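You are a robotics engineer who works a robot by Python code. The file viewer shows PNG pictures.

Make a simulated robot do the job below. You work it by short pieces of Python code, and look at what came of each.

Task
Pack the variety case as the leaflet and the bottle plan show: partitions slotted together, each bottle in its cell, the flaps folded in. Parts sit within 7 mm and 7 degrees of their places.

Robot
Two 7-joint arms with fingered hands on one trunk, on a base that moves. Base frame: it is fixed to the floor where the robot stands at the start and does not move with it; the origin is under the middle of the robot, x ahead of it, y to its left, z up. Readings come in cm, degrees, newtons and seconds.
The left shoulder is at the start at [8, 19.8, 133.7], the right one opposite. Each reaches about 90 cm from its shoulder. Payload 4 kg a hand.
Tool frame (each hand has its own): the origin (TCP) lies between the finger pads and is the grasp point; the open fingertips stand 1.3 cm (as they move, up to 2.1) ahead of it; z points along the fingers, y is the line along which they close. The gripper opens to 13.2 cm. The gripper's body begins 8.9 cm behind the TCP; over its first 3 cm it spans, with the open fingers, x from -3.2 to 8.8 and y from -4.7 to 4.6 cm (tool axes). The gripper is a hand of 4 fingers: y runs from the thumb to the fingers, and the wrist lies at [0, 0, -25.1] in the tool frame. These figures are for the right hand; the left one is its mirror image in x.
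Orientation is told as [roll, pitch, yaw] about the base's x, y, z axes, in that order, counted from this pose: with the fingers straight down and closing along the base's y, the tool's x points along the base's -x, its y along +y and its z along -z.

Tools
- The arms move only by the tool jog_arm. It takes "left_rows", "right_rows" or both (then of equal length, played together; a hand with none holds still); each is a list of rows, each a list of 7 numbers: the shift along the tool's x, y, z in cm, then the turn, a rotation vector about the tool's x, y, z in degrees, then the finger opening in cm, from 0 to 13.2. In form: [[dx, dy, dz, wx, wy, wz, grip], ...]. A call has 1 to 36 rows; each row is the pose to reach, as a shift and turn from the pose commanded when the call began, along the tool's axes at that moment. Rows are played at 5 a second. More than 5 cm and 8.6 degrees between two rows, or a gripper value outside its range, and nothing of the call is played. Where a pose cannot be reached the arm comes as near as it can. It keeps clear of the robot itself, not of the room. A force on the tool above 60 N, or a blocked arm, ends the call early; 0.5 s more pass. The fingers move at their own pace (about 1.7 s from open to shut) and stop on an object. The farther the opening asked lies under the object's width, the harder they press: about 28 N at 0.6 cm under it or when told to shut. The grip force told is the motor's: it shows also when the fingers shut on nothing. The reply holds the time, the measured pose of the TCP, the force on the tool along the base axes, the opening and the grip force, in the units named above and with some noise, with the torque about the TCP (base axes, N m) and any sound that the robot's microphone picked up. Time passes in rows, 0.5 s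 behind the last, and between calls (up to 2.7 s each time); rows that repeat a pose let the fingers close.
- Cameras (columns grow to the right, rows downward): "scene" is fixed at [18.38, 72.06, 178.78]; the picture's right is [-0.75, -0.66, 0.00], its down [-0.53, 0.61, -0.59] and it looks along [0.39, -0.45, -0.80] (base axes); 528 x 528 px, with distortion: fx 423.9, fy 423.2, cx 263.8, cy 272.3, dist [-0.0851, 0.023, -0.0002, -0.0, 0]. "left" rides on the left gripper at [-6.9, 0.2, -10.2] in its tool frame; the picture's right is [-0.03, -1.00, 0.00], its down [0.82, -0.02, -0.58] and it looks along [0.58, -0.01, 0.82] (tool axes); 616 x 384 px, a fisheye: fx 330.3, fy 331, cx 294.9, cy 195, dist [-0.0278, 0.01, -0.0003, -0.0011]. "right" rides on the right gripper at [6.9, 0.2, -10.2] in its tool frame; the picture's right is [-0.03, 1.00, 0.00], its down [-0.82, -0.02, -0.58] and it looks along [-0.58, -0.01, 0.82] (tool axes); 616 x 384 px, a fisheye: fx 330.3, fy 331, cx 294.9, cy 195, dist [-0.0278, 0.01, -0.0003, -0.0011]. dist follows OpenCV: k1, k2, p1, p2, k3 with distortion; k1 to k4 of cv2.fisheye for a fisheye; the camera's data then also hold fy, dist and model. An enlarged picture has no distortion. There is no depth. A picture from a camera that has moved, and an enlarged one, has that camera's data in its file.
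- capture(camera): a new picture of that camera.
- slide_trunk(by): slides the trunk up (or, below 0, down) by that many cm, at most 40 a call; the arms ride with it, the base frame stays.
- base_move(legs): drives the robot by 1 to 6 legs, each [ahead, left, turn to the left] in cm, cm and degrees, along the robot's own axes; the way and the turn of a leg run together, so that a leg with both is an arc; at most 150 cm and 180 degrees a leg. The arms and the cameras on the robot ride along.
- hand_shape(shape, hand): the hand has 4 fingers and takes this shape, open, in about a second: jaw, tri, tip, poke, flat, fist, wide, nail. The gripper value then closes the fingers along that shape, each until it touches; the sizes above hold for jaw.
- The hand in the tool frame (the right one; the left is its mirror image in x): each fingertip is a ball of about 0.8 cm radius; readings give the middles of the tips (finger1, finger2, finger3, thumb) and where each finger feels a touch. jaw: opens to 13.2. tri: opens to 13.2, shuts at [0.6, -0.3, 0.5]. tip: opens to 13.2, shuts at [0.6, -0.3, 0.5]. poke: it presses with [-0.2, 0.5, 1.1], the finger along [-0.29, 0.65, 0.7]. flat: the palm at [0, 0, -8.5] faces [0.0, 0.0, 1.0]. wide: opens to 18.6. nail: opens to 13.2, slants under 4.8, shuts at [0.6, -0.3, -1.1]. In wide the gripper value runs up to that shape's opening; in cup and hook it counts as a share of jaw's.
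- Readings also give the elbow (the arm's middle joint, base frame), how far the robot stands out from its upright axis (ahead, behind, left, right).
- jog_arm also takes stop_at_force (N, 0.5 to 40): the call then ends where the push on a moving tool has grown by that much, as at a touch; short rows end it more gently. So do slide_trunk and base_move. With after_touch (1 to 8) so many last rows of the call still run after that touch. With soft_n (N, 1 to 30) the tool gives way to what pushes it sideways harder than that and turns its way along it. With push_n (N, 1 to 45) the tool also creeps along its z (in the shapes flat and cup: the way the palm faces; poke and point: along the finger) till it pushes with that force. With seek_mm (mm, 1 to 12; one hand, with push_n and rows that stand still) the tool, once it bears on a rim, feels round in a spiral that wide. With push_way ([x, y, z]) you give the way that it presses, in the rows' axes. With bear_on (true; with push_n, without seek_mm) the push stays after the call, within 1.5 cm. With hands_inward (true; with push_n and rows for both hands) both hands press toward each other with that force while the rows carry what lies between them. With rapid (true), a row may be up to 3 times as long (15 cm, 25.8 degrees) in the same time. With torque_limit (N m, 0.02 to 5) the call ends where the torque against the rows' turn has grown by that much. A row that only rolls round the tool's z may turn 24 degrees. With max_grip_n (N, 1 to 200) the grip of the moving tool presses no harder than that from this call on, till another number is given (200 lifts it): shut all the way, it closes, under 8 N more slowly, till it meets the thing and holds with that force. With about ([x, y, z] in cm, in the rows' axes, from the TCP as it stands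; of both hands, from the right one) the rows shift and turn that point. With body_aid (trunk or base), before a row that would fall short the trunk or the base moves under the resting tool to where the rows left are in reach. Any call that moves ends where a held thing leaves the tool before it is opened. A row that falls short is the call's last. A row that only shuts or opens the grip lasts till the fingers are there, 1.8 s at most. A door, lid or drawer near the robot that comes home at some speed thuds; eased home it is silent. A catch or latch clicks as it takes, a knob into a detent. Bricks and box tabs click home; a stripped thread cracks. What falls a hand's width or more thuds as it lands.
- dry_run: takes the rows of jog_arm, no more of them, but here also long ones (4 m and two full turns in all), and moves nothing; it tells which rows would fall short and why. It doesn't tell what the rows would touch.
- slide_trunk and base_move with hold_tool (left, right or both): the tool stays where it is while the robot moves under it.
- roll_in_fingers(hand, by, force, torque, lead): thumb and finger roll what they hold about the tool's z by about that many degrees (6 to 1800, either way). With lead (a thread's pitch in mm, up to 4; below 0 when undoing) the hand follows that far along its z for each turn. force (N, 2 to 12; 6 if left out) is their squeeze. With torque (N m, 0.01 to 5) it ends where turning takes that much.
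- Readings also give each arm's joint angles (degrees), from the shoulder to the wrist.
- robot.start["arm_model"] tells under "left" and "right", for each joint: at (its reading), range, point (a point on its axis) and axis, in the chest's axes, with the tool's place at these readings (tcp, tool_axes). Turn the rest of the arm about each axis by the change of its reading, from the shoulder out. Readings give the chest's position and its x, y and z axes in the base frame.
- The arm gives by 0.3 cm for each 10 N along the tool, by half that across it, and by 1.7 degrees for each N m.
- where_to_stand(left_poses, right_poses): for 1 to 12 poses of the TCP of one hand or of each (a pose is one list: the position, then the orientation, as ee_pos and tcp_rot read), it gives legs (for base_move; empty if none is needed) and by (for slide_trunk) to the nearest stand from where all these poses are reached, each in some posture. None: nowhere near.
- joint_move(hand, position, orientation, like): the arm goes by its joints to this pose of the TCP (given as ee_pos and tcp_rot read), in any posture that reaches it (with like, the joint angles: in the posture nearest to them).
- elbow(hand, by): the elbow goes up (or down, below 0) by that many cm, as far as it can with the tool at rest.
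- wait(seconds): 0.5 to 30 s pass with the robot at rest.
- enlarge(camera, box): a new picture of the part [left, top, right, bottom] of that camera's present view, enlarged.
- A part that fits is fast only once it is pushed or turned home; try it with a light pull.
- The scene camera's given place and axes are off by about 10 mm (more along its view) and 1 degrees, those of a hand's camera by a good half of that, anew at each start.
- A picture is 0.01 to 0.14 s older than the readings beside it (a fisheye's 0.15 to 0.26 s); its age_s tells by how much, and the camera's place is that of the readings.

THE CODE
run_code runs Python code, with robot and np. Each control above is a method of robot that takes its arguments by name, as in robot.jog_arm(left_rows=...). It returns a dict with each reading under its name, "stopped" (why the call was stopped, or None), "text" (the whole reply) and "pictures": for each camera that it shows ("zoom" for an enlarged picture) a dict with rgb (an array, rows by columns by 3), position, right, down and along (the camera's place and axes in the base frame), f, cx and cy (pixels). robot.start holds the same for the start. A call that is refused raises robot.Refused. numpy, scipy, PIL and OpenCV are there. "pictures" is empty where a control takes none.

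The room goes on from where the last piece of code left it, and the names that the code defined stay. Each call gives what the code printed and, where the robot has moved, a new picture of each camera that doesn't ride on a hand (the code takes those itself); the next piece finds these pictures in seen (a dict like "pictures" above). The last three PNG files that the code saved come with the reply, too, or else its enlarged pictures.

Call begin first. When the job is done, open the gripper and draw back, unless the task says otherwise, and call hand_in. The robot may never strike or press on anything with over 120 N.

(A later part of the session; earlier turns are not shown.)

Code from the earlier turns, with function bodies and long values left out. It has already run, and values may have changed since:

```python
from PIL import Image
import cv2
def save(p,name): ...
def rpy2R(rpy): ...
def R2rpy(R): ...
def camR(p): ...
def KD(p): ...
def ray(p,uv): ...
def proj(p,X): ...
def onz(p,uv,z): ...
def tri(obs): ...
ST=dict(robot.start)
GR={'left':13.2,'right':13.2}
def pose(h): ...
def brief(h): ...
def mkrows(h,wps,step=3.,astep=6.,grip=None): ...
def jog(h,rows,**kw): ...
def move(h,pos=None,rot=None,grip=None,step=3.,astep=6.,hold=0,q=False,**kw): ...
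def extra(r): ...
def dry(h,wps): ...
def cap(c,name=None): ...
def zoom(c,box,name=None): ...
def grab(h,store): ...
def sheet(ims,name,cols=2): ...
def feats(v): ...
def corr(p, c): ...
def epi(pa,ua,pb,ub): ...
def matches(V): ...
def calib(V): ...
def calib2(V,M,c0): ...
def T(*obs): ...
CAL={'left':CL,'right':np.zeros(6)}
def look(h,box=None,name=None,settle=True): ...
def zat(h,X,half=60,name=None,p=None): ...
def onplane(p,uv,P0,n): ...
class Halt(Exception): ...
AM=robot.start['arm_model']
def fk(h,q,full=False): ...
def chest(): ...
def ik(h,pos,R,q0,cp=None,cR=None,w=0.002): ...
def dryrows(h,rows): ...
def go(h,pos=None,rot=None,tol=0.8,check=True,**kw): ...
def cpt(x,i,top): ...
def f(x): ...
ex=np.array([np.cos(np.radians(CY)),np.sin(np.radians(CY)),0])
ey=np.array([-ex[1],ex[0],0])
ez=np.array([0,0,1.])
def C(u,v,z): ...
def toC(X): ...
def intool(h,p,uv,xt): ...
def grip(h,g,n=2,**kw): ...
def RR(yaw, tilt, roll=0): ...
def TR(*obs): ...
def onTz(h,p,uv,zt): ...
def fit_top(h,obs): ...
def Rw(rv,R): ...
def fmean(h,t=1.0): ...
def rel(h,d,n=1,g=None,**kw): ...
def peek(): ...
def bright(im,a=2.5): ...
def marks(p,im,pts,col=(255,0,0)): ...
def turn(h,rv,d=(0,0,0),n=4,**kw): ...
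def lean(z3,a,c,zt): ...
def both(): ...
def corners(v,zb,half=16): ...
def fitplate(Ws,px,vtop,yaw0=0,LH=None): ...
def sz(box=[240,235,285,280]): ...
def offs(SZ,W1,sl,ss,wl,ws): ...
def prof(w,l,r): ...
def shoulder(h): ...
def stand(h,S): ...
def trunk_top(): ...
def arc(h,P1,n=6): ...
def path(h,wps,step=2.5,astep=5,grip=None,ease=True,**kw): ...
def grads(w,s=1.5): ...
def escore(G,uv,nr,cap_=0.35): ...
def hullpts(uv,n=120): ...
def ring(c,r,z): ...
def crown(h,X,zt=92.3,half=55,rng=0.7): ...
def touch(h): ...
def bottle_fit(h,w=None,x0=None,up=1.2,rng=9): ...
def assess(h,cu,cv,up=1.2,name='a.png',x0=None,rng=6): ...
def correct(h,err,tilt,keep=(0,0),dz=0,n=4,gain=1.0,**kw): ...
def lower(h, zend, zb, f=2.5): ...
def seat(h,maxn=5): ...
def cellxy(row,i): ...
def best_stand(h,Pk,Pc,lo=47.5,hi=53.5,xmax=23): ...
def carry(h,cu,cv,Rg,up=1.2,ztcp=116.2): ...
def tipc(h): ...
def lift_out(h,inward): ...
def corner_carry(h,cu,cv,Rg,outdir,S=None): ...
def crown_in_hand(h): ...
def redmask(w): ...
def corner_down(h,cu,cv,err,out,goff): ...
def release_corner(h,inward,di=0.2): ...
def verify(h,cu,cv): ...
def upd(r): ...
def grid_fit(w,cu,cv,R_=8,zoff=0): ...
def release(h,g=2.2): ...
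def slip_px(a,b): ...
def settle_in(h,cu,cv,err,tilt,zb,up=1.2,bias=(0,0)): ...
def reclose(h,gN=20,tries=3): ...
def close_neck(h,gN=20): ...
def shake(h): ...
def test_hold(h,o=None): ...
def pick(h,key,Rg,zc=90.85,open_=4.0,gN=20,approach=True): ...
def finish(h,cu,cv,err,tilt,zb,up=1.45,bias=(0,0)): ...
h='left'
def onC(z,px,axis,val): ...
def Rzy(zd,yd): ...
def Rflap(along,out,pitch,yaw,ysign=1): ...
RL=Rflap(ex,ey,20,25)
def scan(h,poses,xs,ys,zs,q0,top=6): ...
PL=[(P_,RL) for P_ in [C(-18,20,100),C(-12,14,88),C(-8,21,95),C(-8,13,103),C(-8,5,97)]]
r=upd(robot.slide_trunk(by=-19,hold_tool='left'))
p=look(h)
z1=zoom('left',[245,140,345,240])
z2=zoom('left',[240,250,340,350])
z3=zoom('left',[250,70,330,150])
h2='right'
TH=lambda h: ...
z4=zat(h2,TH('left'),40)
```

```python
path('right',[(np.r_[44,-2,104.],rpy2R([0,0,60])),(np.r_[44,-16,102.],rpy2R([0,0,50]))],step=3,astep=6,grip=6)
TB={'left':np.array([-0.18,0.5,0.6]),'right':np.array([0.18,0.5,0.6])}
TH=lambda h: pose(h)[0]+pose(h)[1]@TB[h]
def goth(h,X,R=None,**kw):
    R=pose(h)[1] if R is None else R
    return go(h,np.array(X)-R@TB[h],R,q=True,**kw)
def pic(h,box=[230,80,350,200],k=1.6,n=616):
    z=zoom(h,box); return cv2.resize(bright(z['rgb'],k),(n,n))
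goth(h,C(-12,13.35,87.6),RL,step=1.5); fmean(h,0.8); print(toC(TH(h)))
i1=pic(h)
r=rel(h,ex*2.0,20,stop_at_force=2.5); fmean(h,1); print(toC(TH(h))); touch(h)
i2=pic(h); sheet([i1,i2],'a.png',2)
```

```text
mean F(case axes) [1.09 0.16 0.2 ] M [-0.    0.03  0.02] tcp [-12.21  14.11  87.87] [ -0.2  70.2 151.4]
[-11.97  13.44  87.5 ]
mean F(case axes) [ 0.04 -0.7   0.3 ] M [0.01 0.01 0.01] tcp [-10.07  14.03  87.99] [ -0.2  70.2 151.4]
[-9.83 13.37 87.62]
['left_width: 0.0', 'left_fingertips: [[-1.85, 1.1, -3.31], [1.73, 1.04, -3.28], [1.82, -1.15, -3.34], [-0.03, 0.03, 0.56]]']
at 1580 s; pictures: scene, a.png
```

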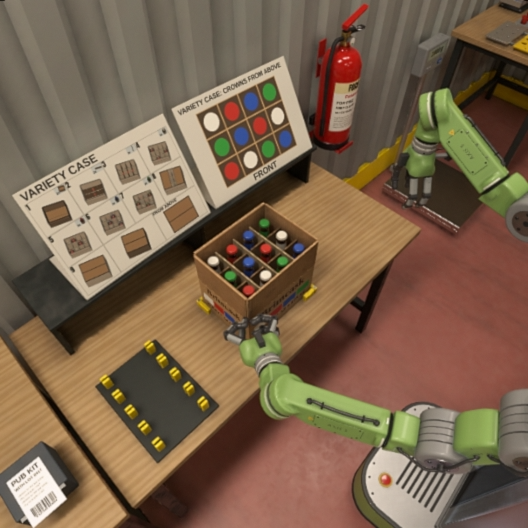

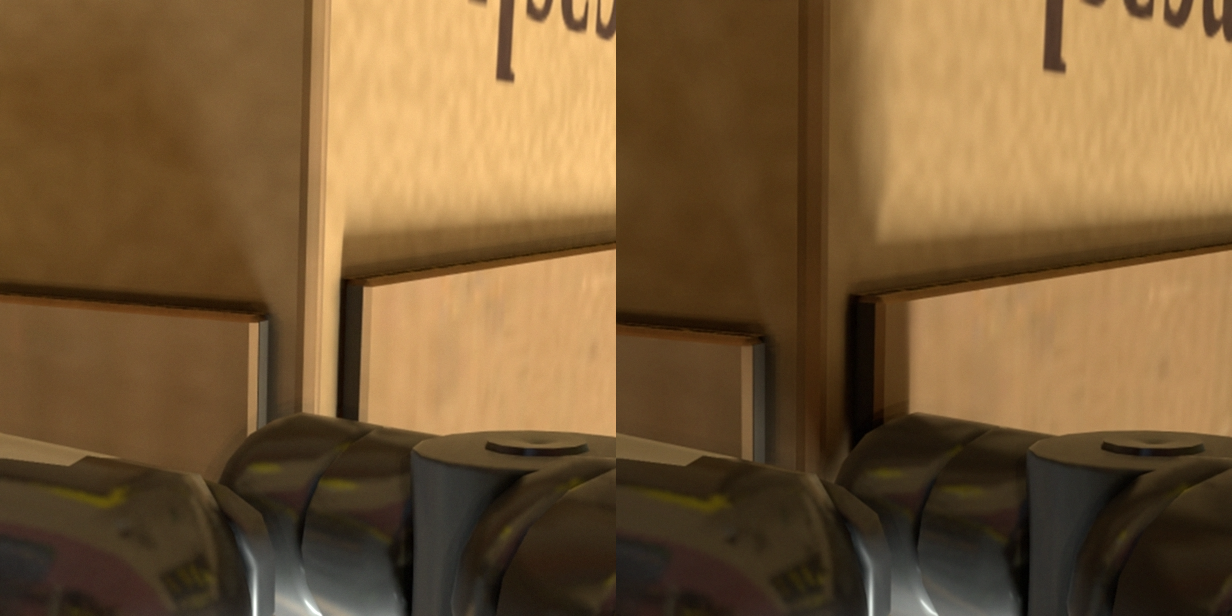

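```python
def setTB(h,n=4):
    T=[]
    for i in range(n): upd(robot.wait(seconds=0.5)); T.append(ST[h+'_fingertips'][3])
    TB[h]=np.mean(T,0); print('thumb',TB[h])
def FC(h,t=0.8):
    upd(robot.wait(seconds=t)); F=np.array(ST[h+'_ft_force']); Fc=np.array([F@ex,F@ey,F[2]])
    T=pose(h)[0]+pose(h)[1]@np.array(ST[h+'_fingertips'][3])
    print('F',Fc.round(1),'thumb cmd',toC(TH(h)),'meas',toC(T),'touch',ST.get(h+'_touch')); return Fc
rel(h,-ex*1.8,3); setTB(h)
goth(h,C(-11.4,13.2,87.6)); FC(h)
r=rel(h,ex*1.6,20,stop_at_force=2.5); FC(h,1.5)
i2=pic(h); Image.fromarray(i2).save('a.png')
```

```text
thumb [-0.03  0.03  0.56]
F [-0.2  0.8  0.2] thumb cmd [-11.36  13.15  87.57] meas [-11.36  13.15  87.57] touch [None, None, [1.74, -2.84, -0.48], None]
left joints allow a turn about the tool's z of: [20.0, -350.0]
stops so far: 2
stopped in row 14 (left hand): the force on the tool changed by as much as was asked; the commanded pose now lies on the row's line, as far along as the tool got
F [-1.9 -0.5 -0.8] thumb cmd [-10.52  13.17  87.53] meas [-10.64  13.24  87.6 ] touch [None, None, None, [0.0, 0.05, 1.51]]
at 1589 s; pictures: scene, a.png
```

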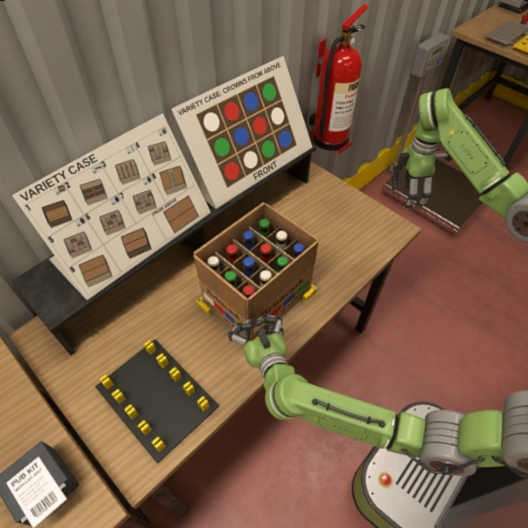

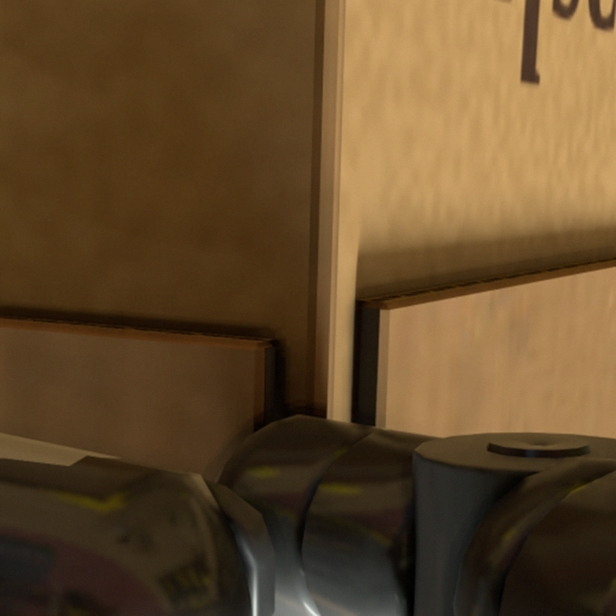

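```python
def FC(h,t=0.8,q=False):
    r=upd(robot.wait(seconds=t)); F=np.array(ST[h+'_ft_force']); Fc=np.array([F@ex,F@ey,F[2]]); P,R=pose(h)
    T=P+R@np.array(ST[h+'_fingertips'][3]); tc=r.get(h+'_touch') or [None]*4
    s=' '.join('f%d %s tool %s'%(i+1,toC(P+R@np.array(x)),np.array(x)) for i,x in enumerate(tc) if x is not None)
    if not q: print('F',Fc.round(1),'thumb',toC(T),s)
    return Fc,toC(T),[None if x is None else toC(P+R@np.array(x)) for x in tc]
def relq(h,d,n=1,**kw):
    P,R=pose(h); t=R.T@np.array(d,float)
    r=jog(h,[[*(t*(i+1)/n).tolist(),0,0,0,GR[h]] for i in range(n)],**kw)
    if 'sound' in r['text'] or 'heard' in r['text']: print(extra(r))
    return r
ims=[]
for vv in (13.38,13.52,13.66):
    relq(h,-ex*0.5,2); T=toC(TH(h)); goth(h,C(T[0],vv,87.6))
    r=relq(h,ex*1.2,16,stop_at_force=2.5); print(bool(r['stopped'])); F,T,tc=FC(h,1.0); ims.append(pic(h,n=400))
    if tc[3] is not None and tc[3][0]>-9.5: break
sheet(ims,'a.png',3)
```

```text
True
F [-2.7  0.8 -0.1] thumb [-10.09  13.57  87.95] f4 [-9.52 13.07 87.66] tool [0.06 0.18 1.29]
True
F [-2.4  2.   0.1] thumb [-9.75 13.5  87.7 ] f4 [-9.26 13.13 87.62] tool [0.15 0.18 1.23]
at 1600 s; pictures: scene, a.png
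```

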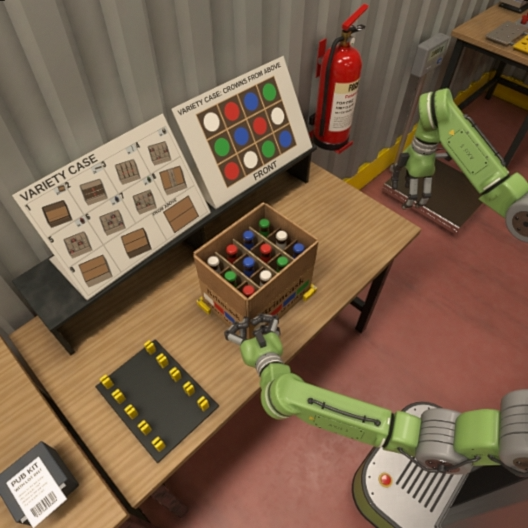

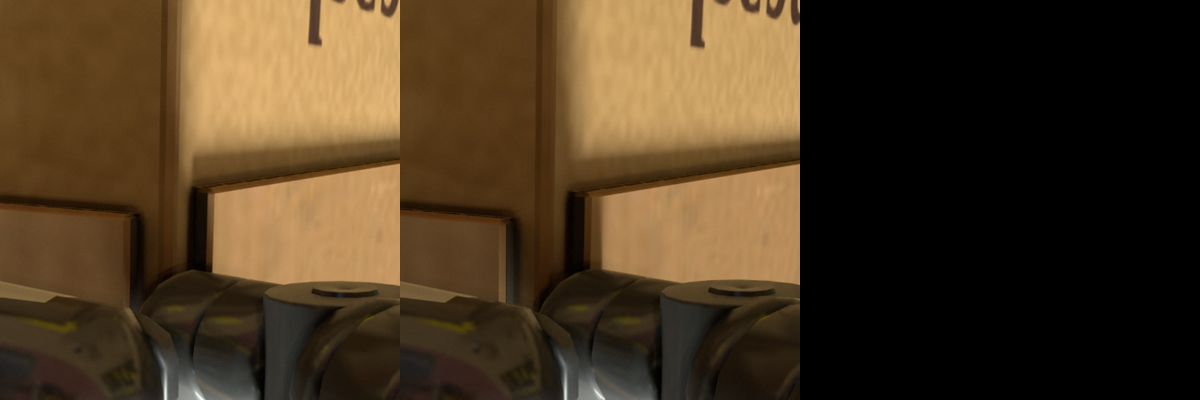

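```python
ims=[]
r=relq(h,ex*0.25-ey*0.1,5); FC(h,1.0); ims.append(pic(h,n=400))
for k in range(5):
    r=relq(h,ey*0.2+ex*0.03,4); F,T,tc=FC(h,0.8); ims.append(pic(h,n=400))
sheet(ims,'a.png',3)
```

```text
F [-4.3  4.1 -0.5] thumb [-9.57 13.67 87.66] f4 [-9.2  13.19 87.68] tool [0.18 0.24 1.12]
F [-0.1  0.5 -0.5] thumb [-9.23 13.84 87.56] f4 [-9.14 13.12 87.58] tool [0.09 0.38 1.04]
F [-0.2  0.3  0.6] thumb [-9.49 13.9  87.55] 
F [-0.  -1.2  0.1] thumb [-9.4  14.09 87.58] 
F [0.1 0.  0.5] thumb [-9.35 14.19 87.63] 
F [-1.2 -0.7 -0.4] thumb [-9.28 14.49 87.7 ]
at 1612 s; pictures: scene, a.png
```

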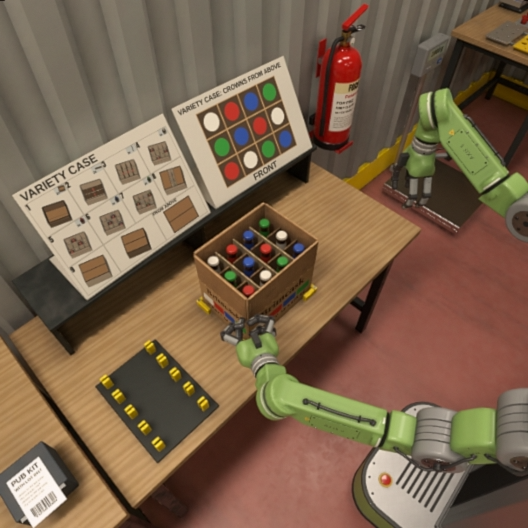

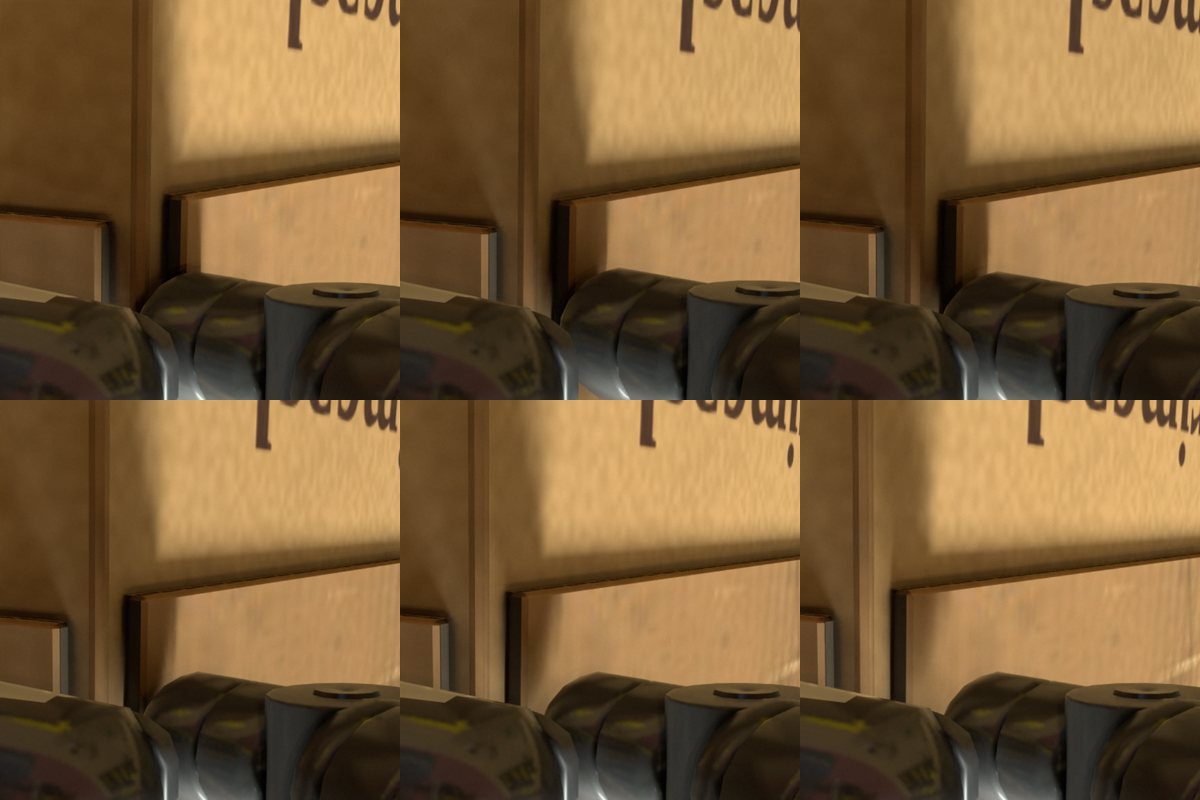

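```python
goth(h,C(-14,16,89),step=1.5); rel(h,ez*11,5)
r=upd(robot.slide_trunk(by=-11)); print(r['stopped'],ST['chest position']); brief(h); brief('right')
RL2=Rflap(ex,ey,8,36)
goth(h,C(-12,15,87.6),RL2,step=1.5); brief(h); setTB(h)
ims=[]
goth(h,C(-10.9,13.45,87.6))
for vv in (13.42,13.52,13.62):
    goth(h,C(-10.75,vv,87.6))
    r=relq(h,ex*1.1,16,stop_at_force=2); print(vv,bool(r['stopped'])); F,T,tc=FC(h,1.0); FC(h,0.6); ims.append(pic(h,n=400))
    if tc[3] is not None and tc[3][0]>-9.45: break
sheet(ims,'a.png',3)
```

```text
None [-9.98, 11.25, 120.53]
left pos [51.24 37.31 89.19] rot [  0.   70.  151.7] F [-0.7  2.   0.1] M [-0.02 -0.02  0.  ] w 0.0 g 0.0 J [28, -9, 32, 89, 80, -82, -122] stop None t 1616.0
right pos [ 43.9  -16.06  90.88] rot [ 0.2 -0.3 50.2] F [-0.3 -0.8 -0.4] M [ 0.03  0.   -0.02] w 5.98 g 0.2 J [10, 1, 88, 25, 118, 151, -32] stop None t 1616.0
left pos [53.3  36.27 87.55] rot [  2.4  81.7 143.1] F [-0.2  0.  -0.6] M [-0.02  0.02  0.01] w 0.0 g 0.1 J [30, 2, 22, 75, 102, -84, -142] stop None t 1617.2
thumb [-0.06 -0.01  0.58]
13.42 True
F [-2.5  0.7 -0.2] thumb [-10.12  13.5   87.69] f4 [-9.47 13.08 87.4 ] tool [-0.15 -0.04  1.29]
F [-2.3  0.7 -0.1] thumb [-10.2   13.41  87.59] f4 [-9.46 13.   87.52] tool [0.01 0.03 1.34]
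13.52 True
F [-1.4  0.5  1.5] thumb [-9.95 13.53 87.84] f4 [-9.21 13.04 87.41] tool [-0.29  0.    1.44]
F [-2.4 -0.1  0.3] thumb [-9.88 13.44 87.81] f4 [-9.2  13.1  87.55] tool [-0.14 -0.06  1.42]
at 1631 s; pictures: scene, a.png
```

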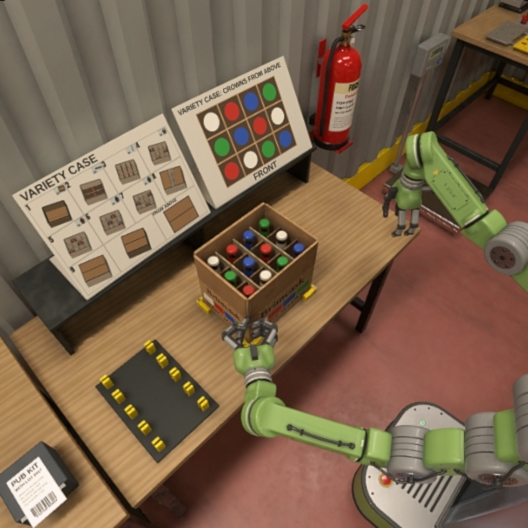

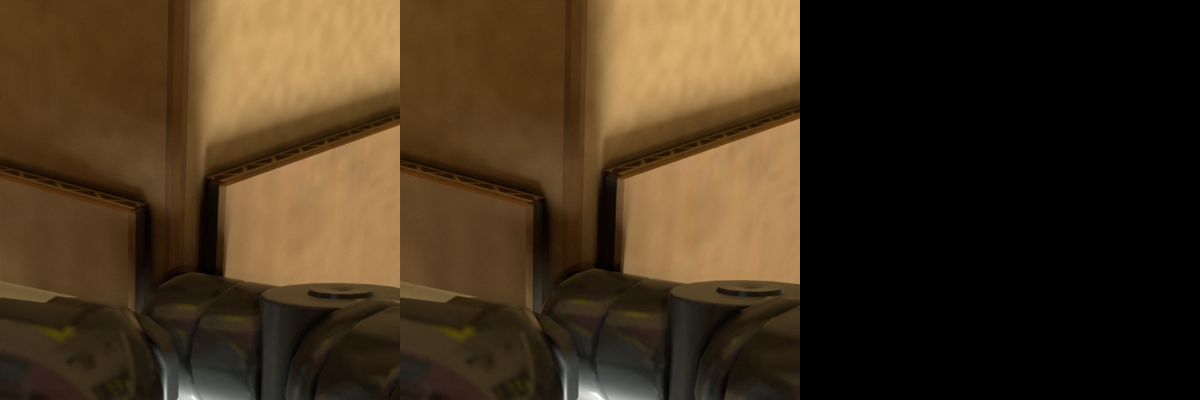

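```python
ims=[]
r=relq(h,ex*0.12,3); FC(h,1.0); ims.append(pic(h,n=400))
for k in range(5):
    r=relq(h,ey*0.15+ex*0.02,4); F,T,tc=FC(h,0.8); ims.append(pic(h,n=400))
    if tc[3] is None: break
sheet(ims,'a.png',3)
```

```text
F [-5.8 -0.3  0.5] thumb [-9.96 13.56 87.73] f4 [-9.17 13.1  87.47] tool [-0.08 -0.02  1.45]
F [-4.4  0.6  0.7] thumb [-10.12  13.6   87.92] f4 [-9.28 13.23 87.52] tool [-0.24 -0.18  1.43]
F [-6.1 -0.8  0.9] thumb [-10.01  13.83  87.82] f4 [-9.22 13.49 87.35] tool [-0.27 -0.13  1.35]
F [-6.5  0.2  1.5] thumb [-10.01  13.87  87.86] f4 [-9.14 13.63 87.5 ] tool [-0.16 -0.26  1.34]
F [-6.7 -0.8  1.9] thumb [-9.93 14.23 87.93] f4 [-9.13 13.82 87.62] tool [-0.15 -0.18  1.39]
F [-6.3 -0.8  2.2] thumb [-9.85 14.28 87.74] f4 [-9.05 13.72 87.4 ] tool [-0.2  -0.01  1.51]
at 1642 s; pictures: scene, a.png
```

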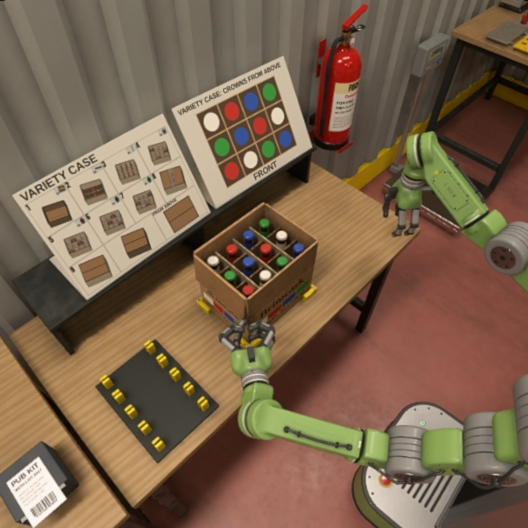

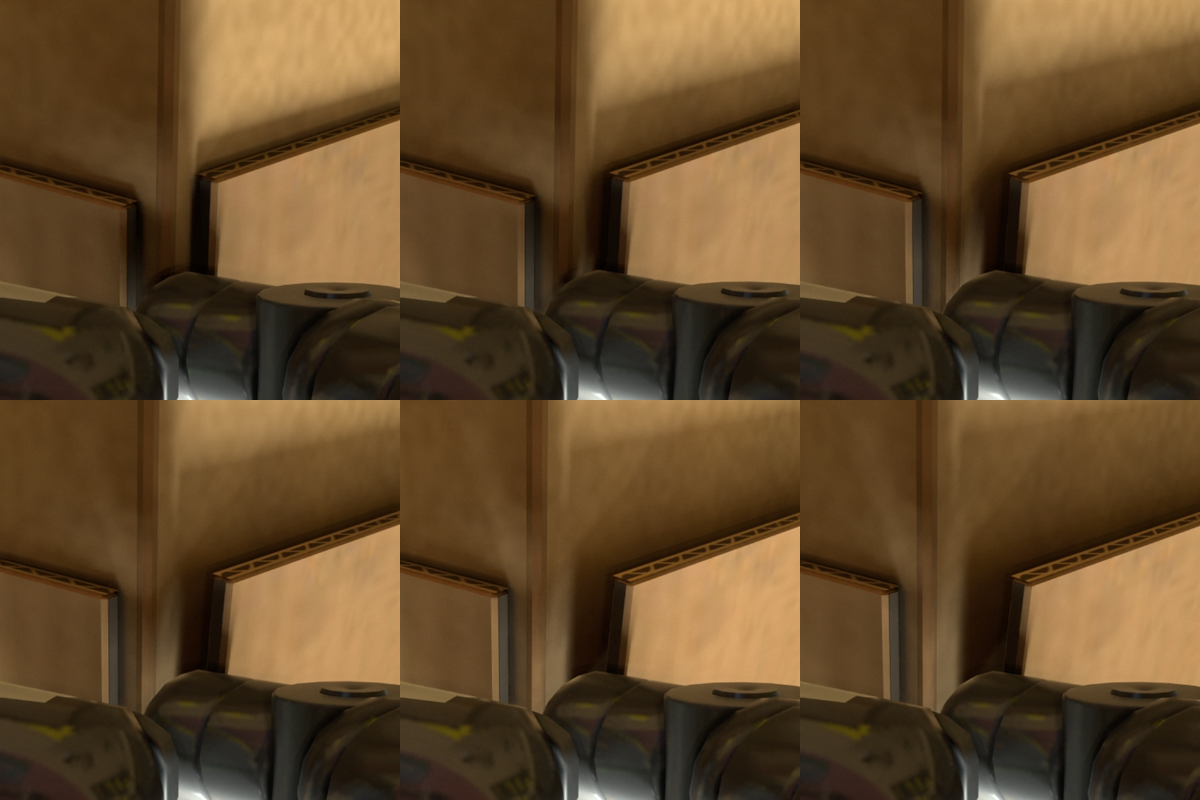

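```python
def arcrel(h,out,r,a0,a1,n,extra_=np.zeros(3),**kw):
    P,R=pose(h); f=lambda a: out*r*np.sin(np.radians(a))-ez*r*np.cos(np.radians(a))
    rows=[[*(R.T@(f(a)-f(a0)+extra_*(i+1)/n)).tolist(),0,0,0,GR[h]] for i,a in enumerate(np.linspace(a0,a1,n+1)[1:])]
    r_=jog(h,rows,**kw)
    if r_['stopped'] or 'sound' in r_['text'] or 'heard' in r_['text']: print(extra(r_))
    return r_
ims=[]
for a0,a1 in [(5,17),(17,30)]:
    arcrel(h,ey,8.15,a0,a1,12); F,T,tc=FC(h,0.8); ims.append(pic(h,[170,20,410,260],n=400))
    if tc[3] is None: break
relq(h,-ex*0.8,6); FC(h,0.6); ims.append(pic(h,[170,20,410,260],n=400))
FC(h,3); ims.append(pic(h,[170,20,410,260],n=400))
sheet(ims,'a.png',4)
```

```text
F [-3.5 -0.2 -0.4] thumb [-9.71 16.02 88.16] f4 [-9.06 15.67 87.81] tool [-0.16 -0.22  1.29]
F [-2.3 -1.  -0.5] thumb [-9.88 17.68 88.94] f4 [-9.08 17.24 88.55] tool [-0.23 -0.06  1.4 ]
F [ 0.3 -0.3 -0.6] thumb [-10.52  17.64  88.73] 
F [ 0.1 -0.1  0.4] thumb [-10.51  17.63  88.74]
at 1654 s; pictures: scene, a.png
```

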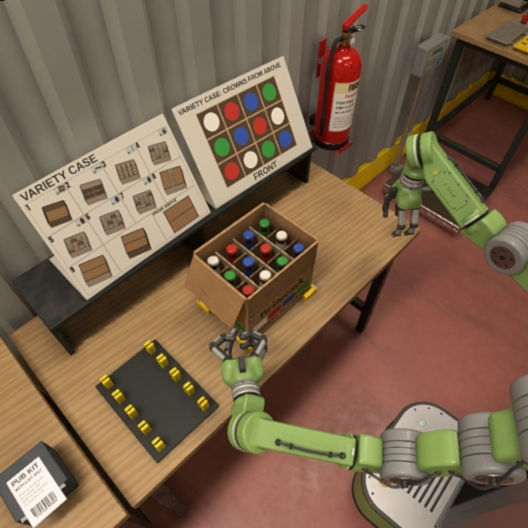

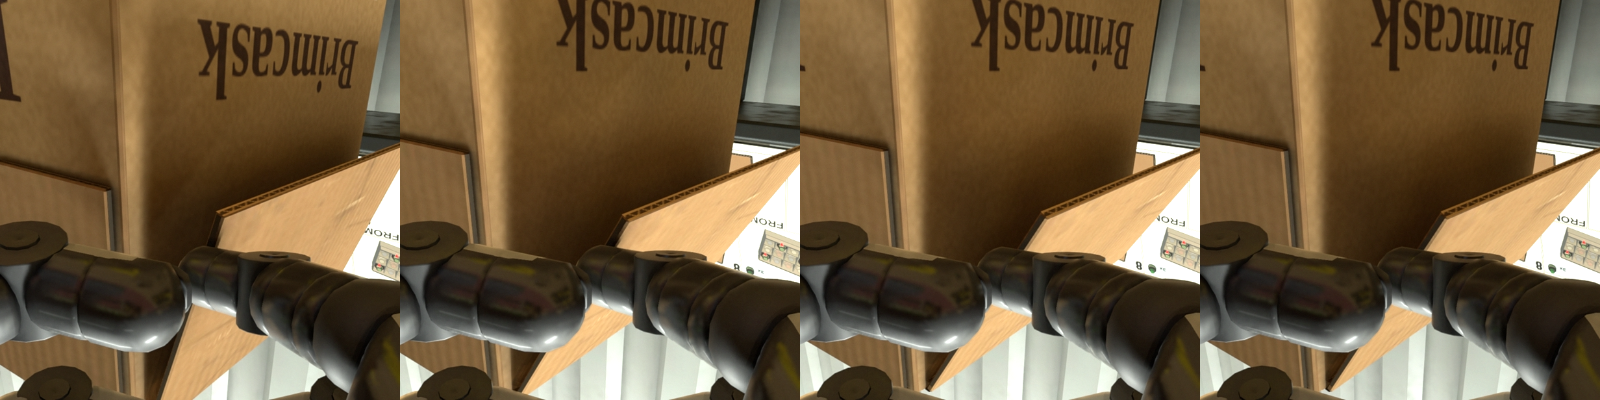

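```python
RL3=Rflap(ex,ey,15,3)
goth(h,C(-11.5,14.6,88.6),RL3,step=1,astep=4); brief(h)
r=goth(h,C(-8.2,14.4,88.6),step=0.25,stop_at_force=3); FC(h)
HV,HZ=13.04,95.7
def sweep(h,pt,angs,R=None,**kw):
    R=pose(h)[1] if R is None else R
    P,Ra=pose(h); rows=[[*(Ra.T@(pt(a)-R@TB[h]-P)).tolist(),0,0,0,GR[h]] for a in angs]
    ok,t=dryrows(h,rows)
    if not ok: raise Halt(t)
    r=jog(h,rows,**kw)
    if r['stopped'] or 'sound' in r['text'] or 'heard' in r['text']: print(extra(r))
    return r
ptL=lambda a,r=6.5: C(-8.2,HV+r*np.sin(np.radians(a)),HZ-r*np.cos(np.radians(a)))
r=sweep(h,ptL,np.linspace(15,45,8),stop_at_force=5); FC(h); i1=pic(h,[150,0,450,300],n=500)
r=sweep(h,ptL,np.linspace(50,90,9),stop_at_force=5); FC(h); i2=pic(h,[150,0,450,300],n=500)
sheet([i1,i2],'a.png',2); brief(h)
```

```text
left pos [53.61 35.43 88.94] rot [  0.   75.1 173.6] F [-0.3  0.5  0.9] M [-0.02 -0.01  0.01] w 0.0 g 0.0 J [13, -19, 33, 94, 42, -44, -108] stop None t 1656.4
F [0.1 0.4 0.2] thumb [-8.13 14.48 88.52] 
F [ 0.1  0.5 -0.7] thumb [-8.45 17.54 91.16] 
F [0.2 0.  0.8] thumb [-8.04 19.52 95.65] 
left pos [57.32 40.28 95.95] rot [  0.   75.1 173.6] F [0.2 0.  0.8] M [ 0.01  0.01 -0.02] w 0.0 g 0.0 J [19, -9, 38, 90, 48, -58, -104] stop None t 1666.7
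at 1667 s; pictures: scene, a.png
```

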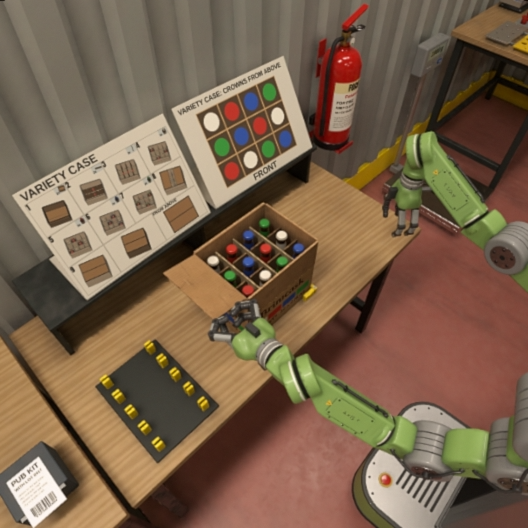

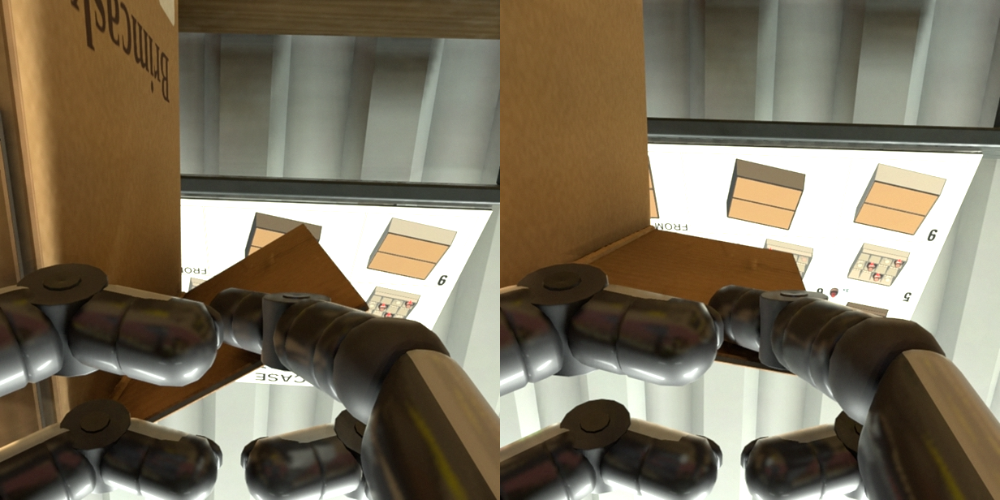

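```python
r=sweep(h,ptL,np.linspace(96,180,15),stop_at_force=5); FC(h); i1=pic(h,[150,0,450,300],n=500); brief(h)
r=sweep(h,ptL,np.linspace(185,245,13),stop_at_force=5); FC(h); i2=pic(h,[150,0,450,300],n=500); brief(h)
z=zoom('scene',[180,190,330,340]); 
sheet([i1,i2,cv2.resize(z['rgb'],(500,500))],'a.png',3)
```

```text
F [-0.5 -0.6 -0.9] thumb [ -8.27  13.01 102.28] 
left pos [ 56.81  33.7  102.43] rot [  0.   75.1 173.6] F [-0.5 -0.6 -0.9] M [ 0.02 -0.05  0.02] w 0.0 g 0.0 J [9, -12, 47, 94, 36, -66, -86] stop None t 1672.0
F [-0.5 -0.5 -0.2] thumb [-8.21  7.3  98.55] 
left pos [56.54 28.   98.7 ] rot [  0.   75.1 173.6] F [-0.5 -0.5 -0.2] M [0.   0.02 0.01] w 0.0 g 0.0 J [0, -15, 43, 95, 23, -57, -81] stop None t 1676.2
at 1676 s; pictures: scene, a.png
```

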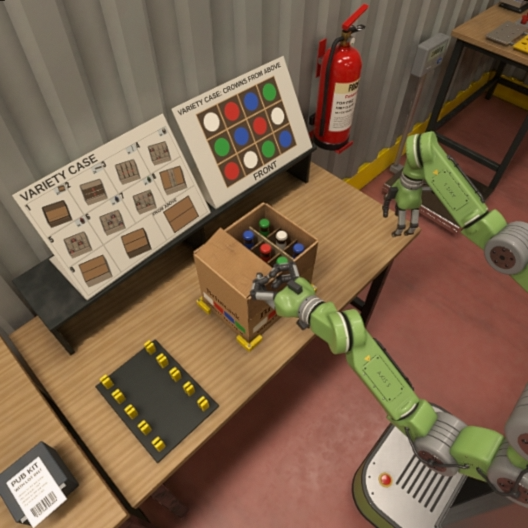

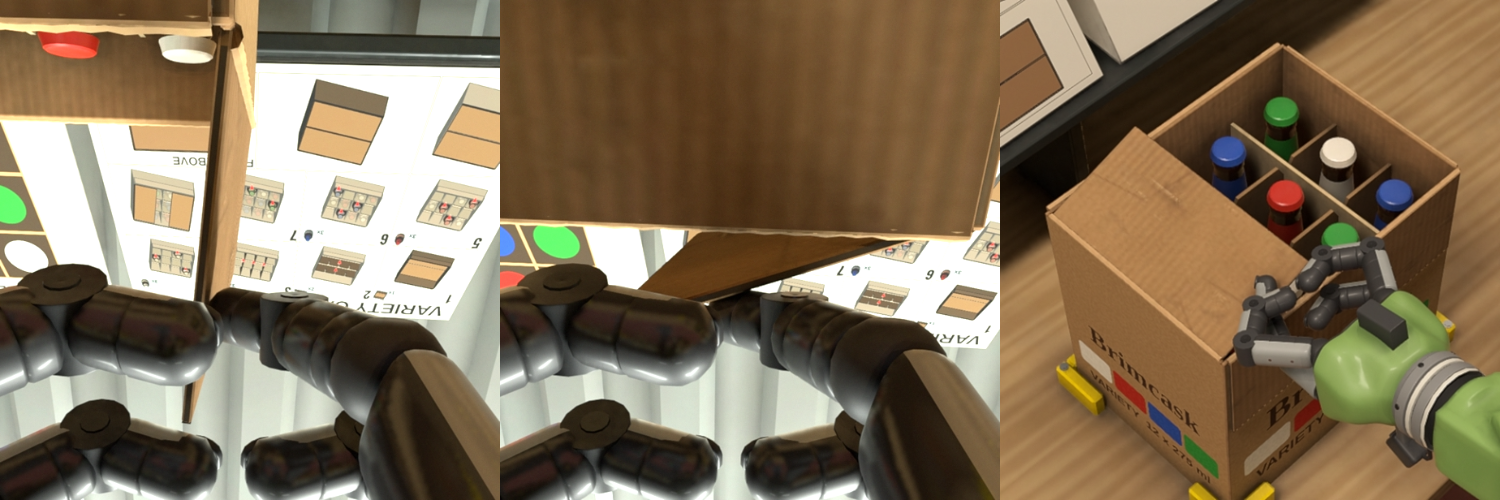

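```python
RL4=Rflap(ex,ey,50,3)
goth(h,C(-7.5,6.5,100.2),step=1); goth(h,C(-5.5,5.5,100),RL4,step=1,astep=5); brief(h)
r=relq(h,-ez*3.0,15,stop_at_force=2); print(r['stopped']); FC(h)
i1=pic(h,[150,0,450,300],n=600)
z=zoom('scene',[180,190,330,340]); 
sheet([i1,cv2.resize(z['rgb'],(600,600))],'a.png',2)
```

```text
left pos [ 59.06  26.1  100.41] rot [ -0.5  39.8 173.4] F [-0.4 -0.4 -0.2] M [0.   0.02 0.01] w 0.0 g 0.1 J [-4, 11, 60, 62, 38, -113, -55] stop None t 1679.1
None
F [-0.5 -0.3 -0.1] thumb [-5.72  5.39 97.06]
at 1683 s; pictures: scene, a.png
```

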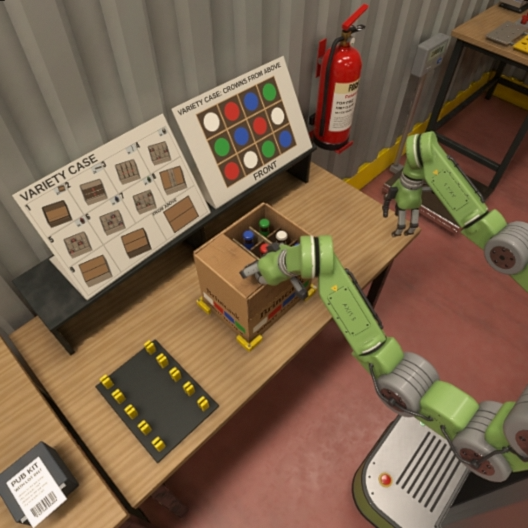

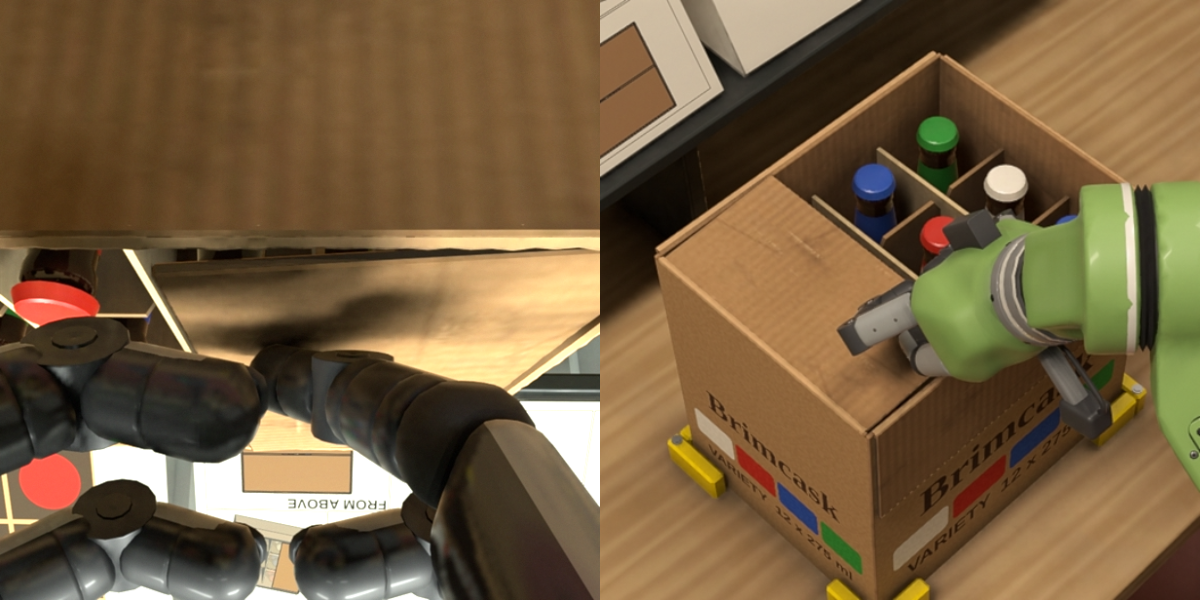

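```python
def zc(h,box,n=900,k=1.5):
    z=corr(zoom(h,box),CAL[h]); z['s']=z['rgb'].shape[1]/n
    z['im']=cv2.resize(bright(z['rgb'],k),(n,int(n*z['rgb'].shape[0]/z['rgb'].shape[1]))); return z
r=relq(h,-ez*0.35,7,stop_at_force=1.5); print(r['stopped']); FC(h,1.5)
z=zc(h,[190,60,520,240],1320)
im=z['im'].copy()
for X in [C(-9.33,v_,95.84) for v_ in np.arange(3.6,13.1,.94)]+[C(u_,3.6,95.84) for u_ in np.arange(-9.33,9.4,1.866)]:
    cv2.circle(im,tuple((proj(z,X)/z['s']).round().astype(int).tolist()),2,(255,0,255),-1)
for X in [C(-9.43,v_,95.7) for v_ in np.arange(0,13,1)]:
    cv2.circle(im,tuple((proj(z,X)/z['s']).round().astype(int).tolist()),2,(0,255,255),-1)
Image.fromarray(im).save('a.png')
```

```text
None
F [ 0.1  0.7 -0.1] thumb [-5.53  5.56 96.6 ]
at 1687 s; pictures: scene, a.png
```

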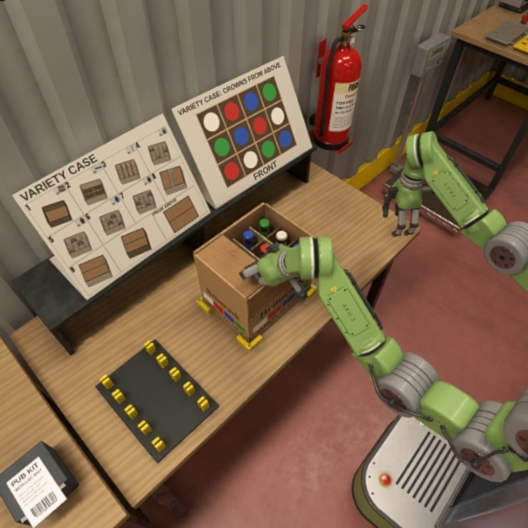

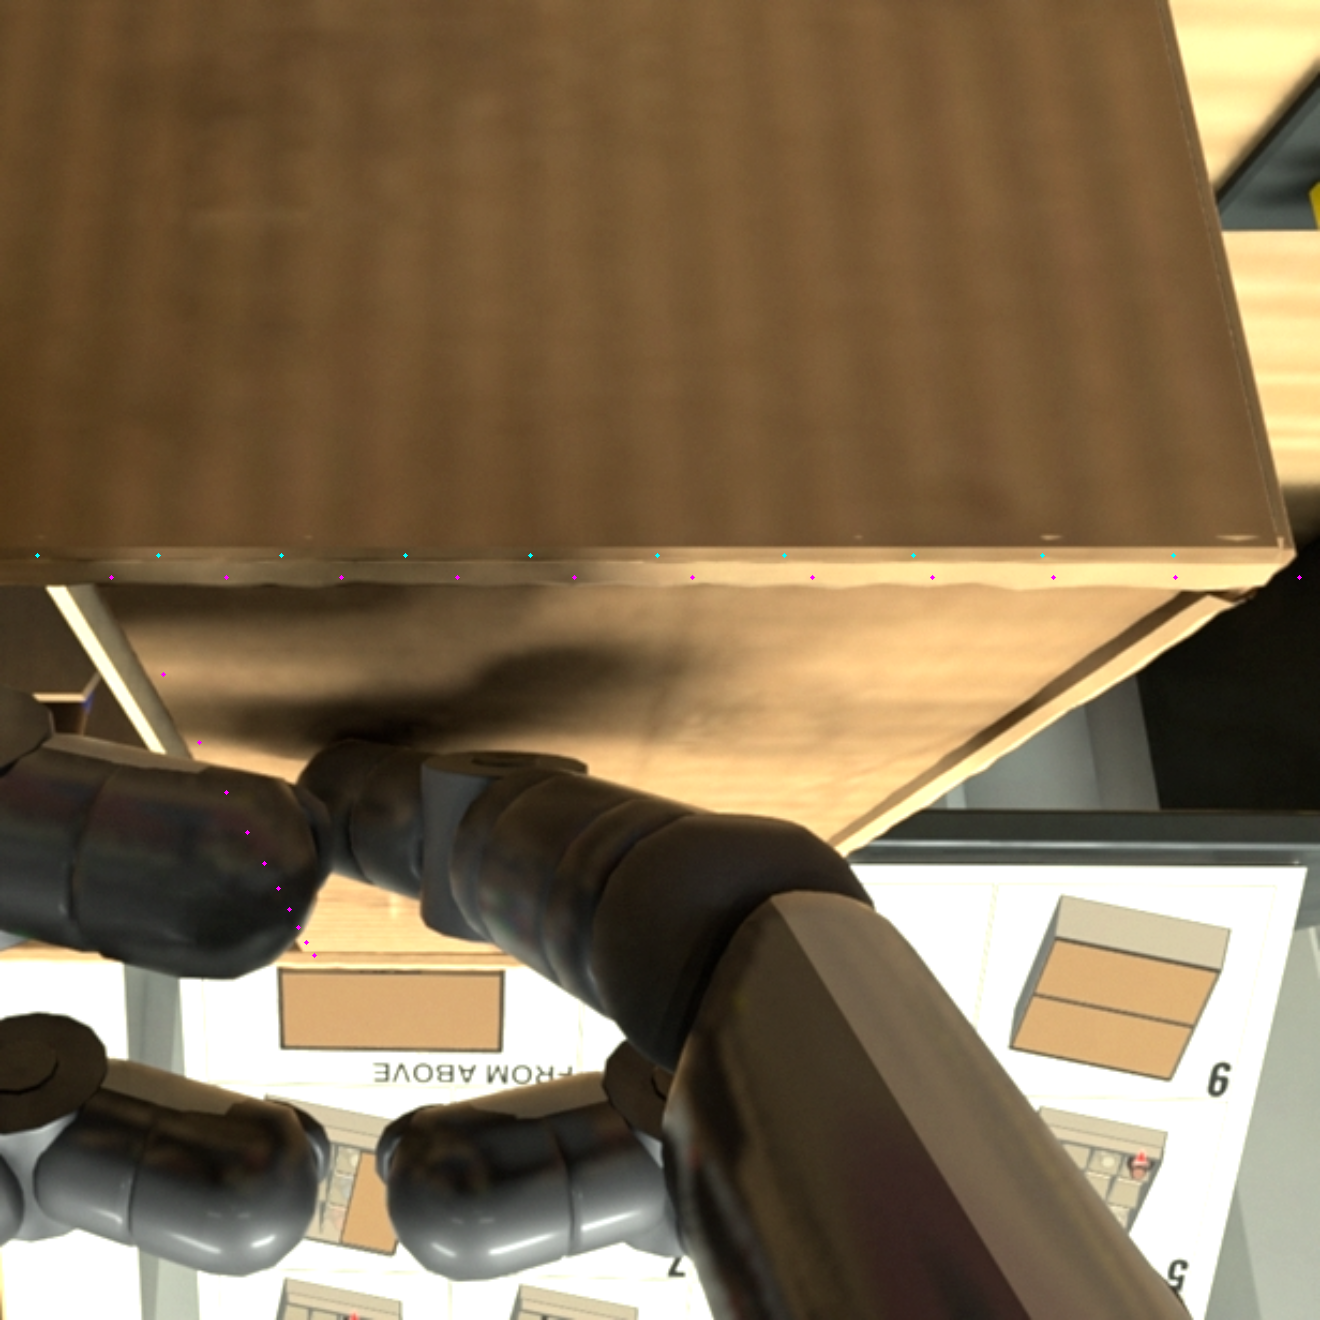

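```python
r=relq(h,-ez*0.22,5,stop_at_force=1.5); print(r['stopped']); FC(h,1.5)
relq(h,ez*3,4); FC(h,1.5)
z=zc(h,[160,20,500,360],700)
z2=zoom('scene',[180,190,330,340]); 
sheet([z['im'],cv2.resize(z2['rgb'],(700,700))],'a.png',2)
```

```text
stopped in row 5 (left hand): the force on the tool changed by as much as was asked; the commanded pose now lies on the row's line, as far along as the tool got
F [-0.4 -0.6  1.9] thumb [-5.55  5.51 96.38] f4 [-5.    5.45 95.47] tool [-0.19 -0.01  1.55]
F [-0.4  0.4 -0.4] thumb [-5.73  5.58 99.48]
at 1693 s; pictures: scene, a.png
```

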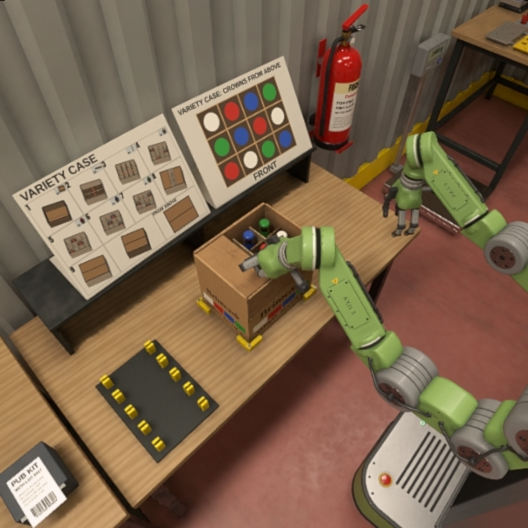

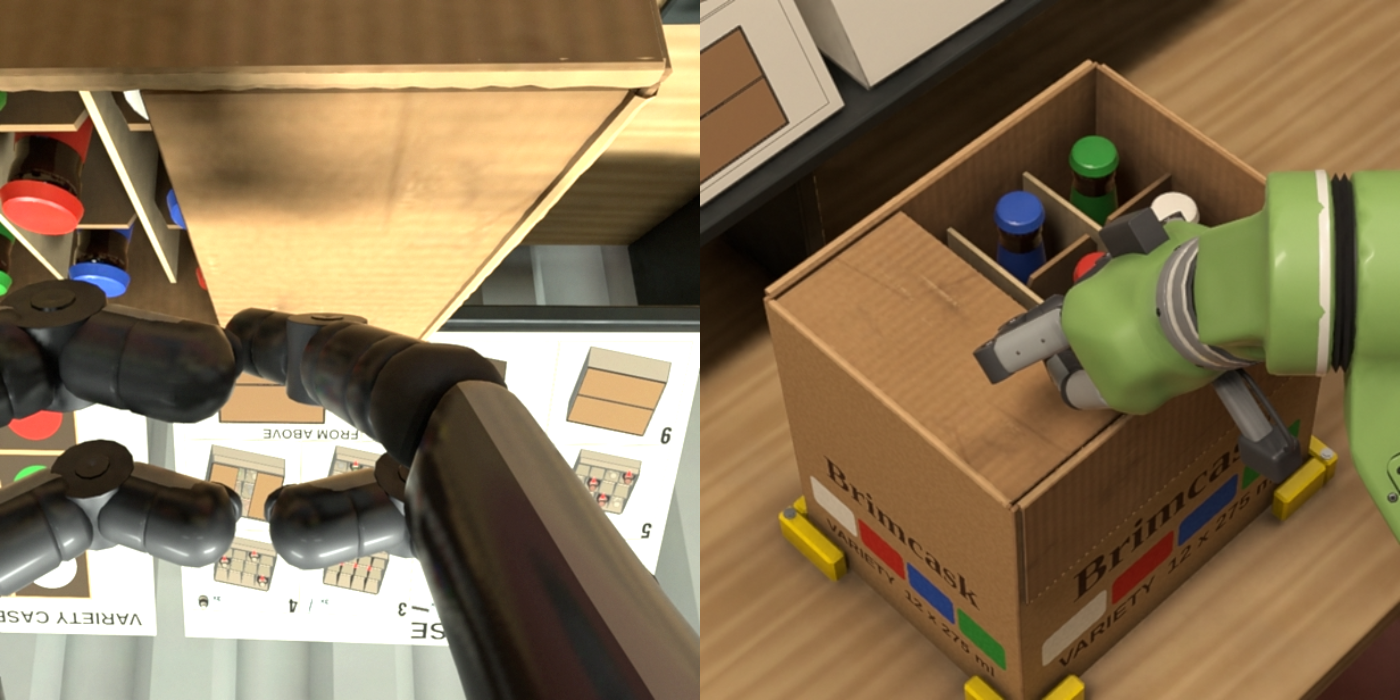

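```python
path('left',[(pose('left')[0]+[-3,2,4],None),(np.r_[48,42,103.],Rflap(ex,ey,60,3))],step=3,astep=6); brief('left')
h='right'
upd(robot.hand_shape(shape='poke',hand='right')); GR['right']=0.5
RR2=Rflap(ex,-ey,8,36); print(R2rpy(RR2))
path(h,[(np.r_[43,-14,94.],Rflap(ex,-ey,50,36))],step=3,astep=6); brief(h)
r=upd(robot.base_move(legs=[[1.5,27,0]])); print(r['stopped'],ST['robot x, y, heading'],ST['chest position']); brief(h)
setTB(h)
goth(h,C(-15,-16.5,88),RR2,step=2,astep=5); brief(h)
goth(h,C(-12,-14.5,87.6),RR2,step=1.5); FC(h)
Image.fromarray(pic(h)).save('a.png')
```

```text
left pos [ 48.12  42.06 102.96] rot [  0.4  30.  173.6] F [ 0.3 -0.4  0.2] M [0.   0.01 0.01] w 0.0 g 0.0 J [18, -3, 84, 57, 68, -141, -52] stop None t 1695.3
[  0.   -82.    32.64]
right pos [ 43.08 -13.9   93.92] rot [ -0.4 -39.9  32.6] F [ 0.1  1.8 -0.5] M [-0.01  0.    0.01] w 0.01 g 0.2 J [24, -18, 69, 83, 164, 135, 1] stop None t 1700.0
None [-8.6, 38.53, -0.1] [-8.52, 38.5, 118.42]
right pos [44.51 13.26 93.84] rot [ -0.1 -39.8  32.6] F [-1.1  0.   0.2] M [-0.04  0.   -0.01] w 0.01 g 0.1 J [24, -18, 69, 83, 164, 135, 1] stop None t 1702.5
thumb [-0.03  0.06  0.65]
Traceback (most recent call last):
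  File "code192", line 8, in <module>
    goth(h,C(-15,-16.5,88),RR2,step=2,astep=5); brief(h)
    ~~~~^^^^^^^^^^^^^^^^^^^^^^^^^^^^^^^^^^^^^^
  File "code180", line 6, in goth
    return go(h,np.array(X)-R@TB[h],R,q=True,**kw)
  File "code25", line 8, in go
    if not ok: raise Halt('dry: '+t)
               ^^^^^^^^^^^^^^^^^^^^^
Halt: dry: right hand would fall short: row 2, 3, 4, 5, 6, 7, 8, 9 (row 2: joint 5 at its end (1 is at the shoulder); short by 1.0 cm and 4.0 degrees; another posture of the arm reaches the last pose; with body_aid the robot looks for a place from which the rows are in reach)
at 1705 s; pictures: scene
```

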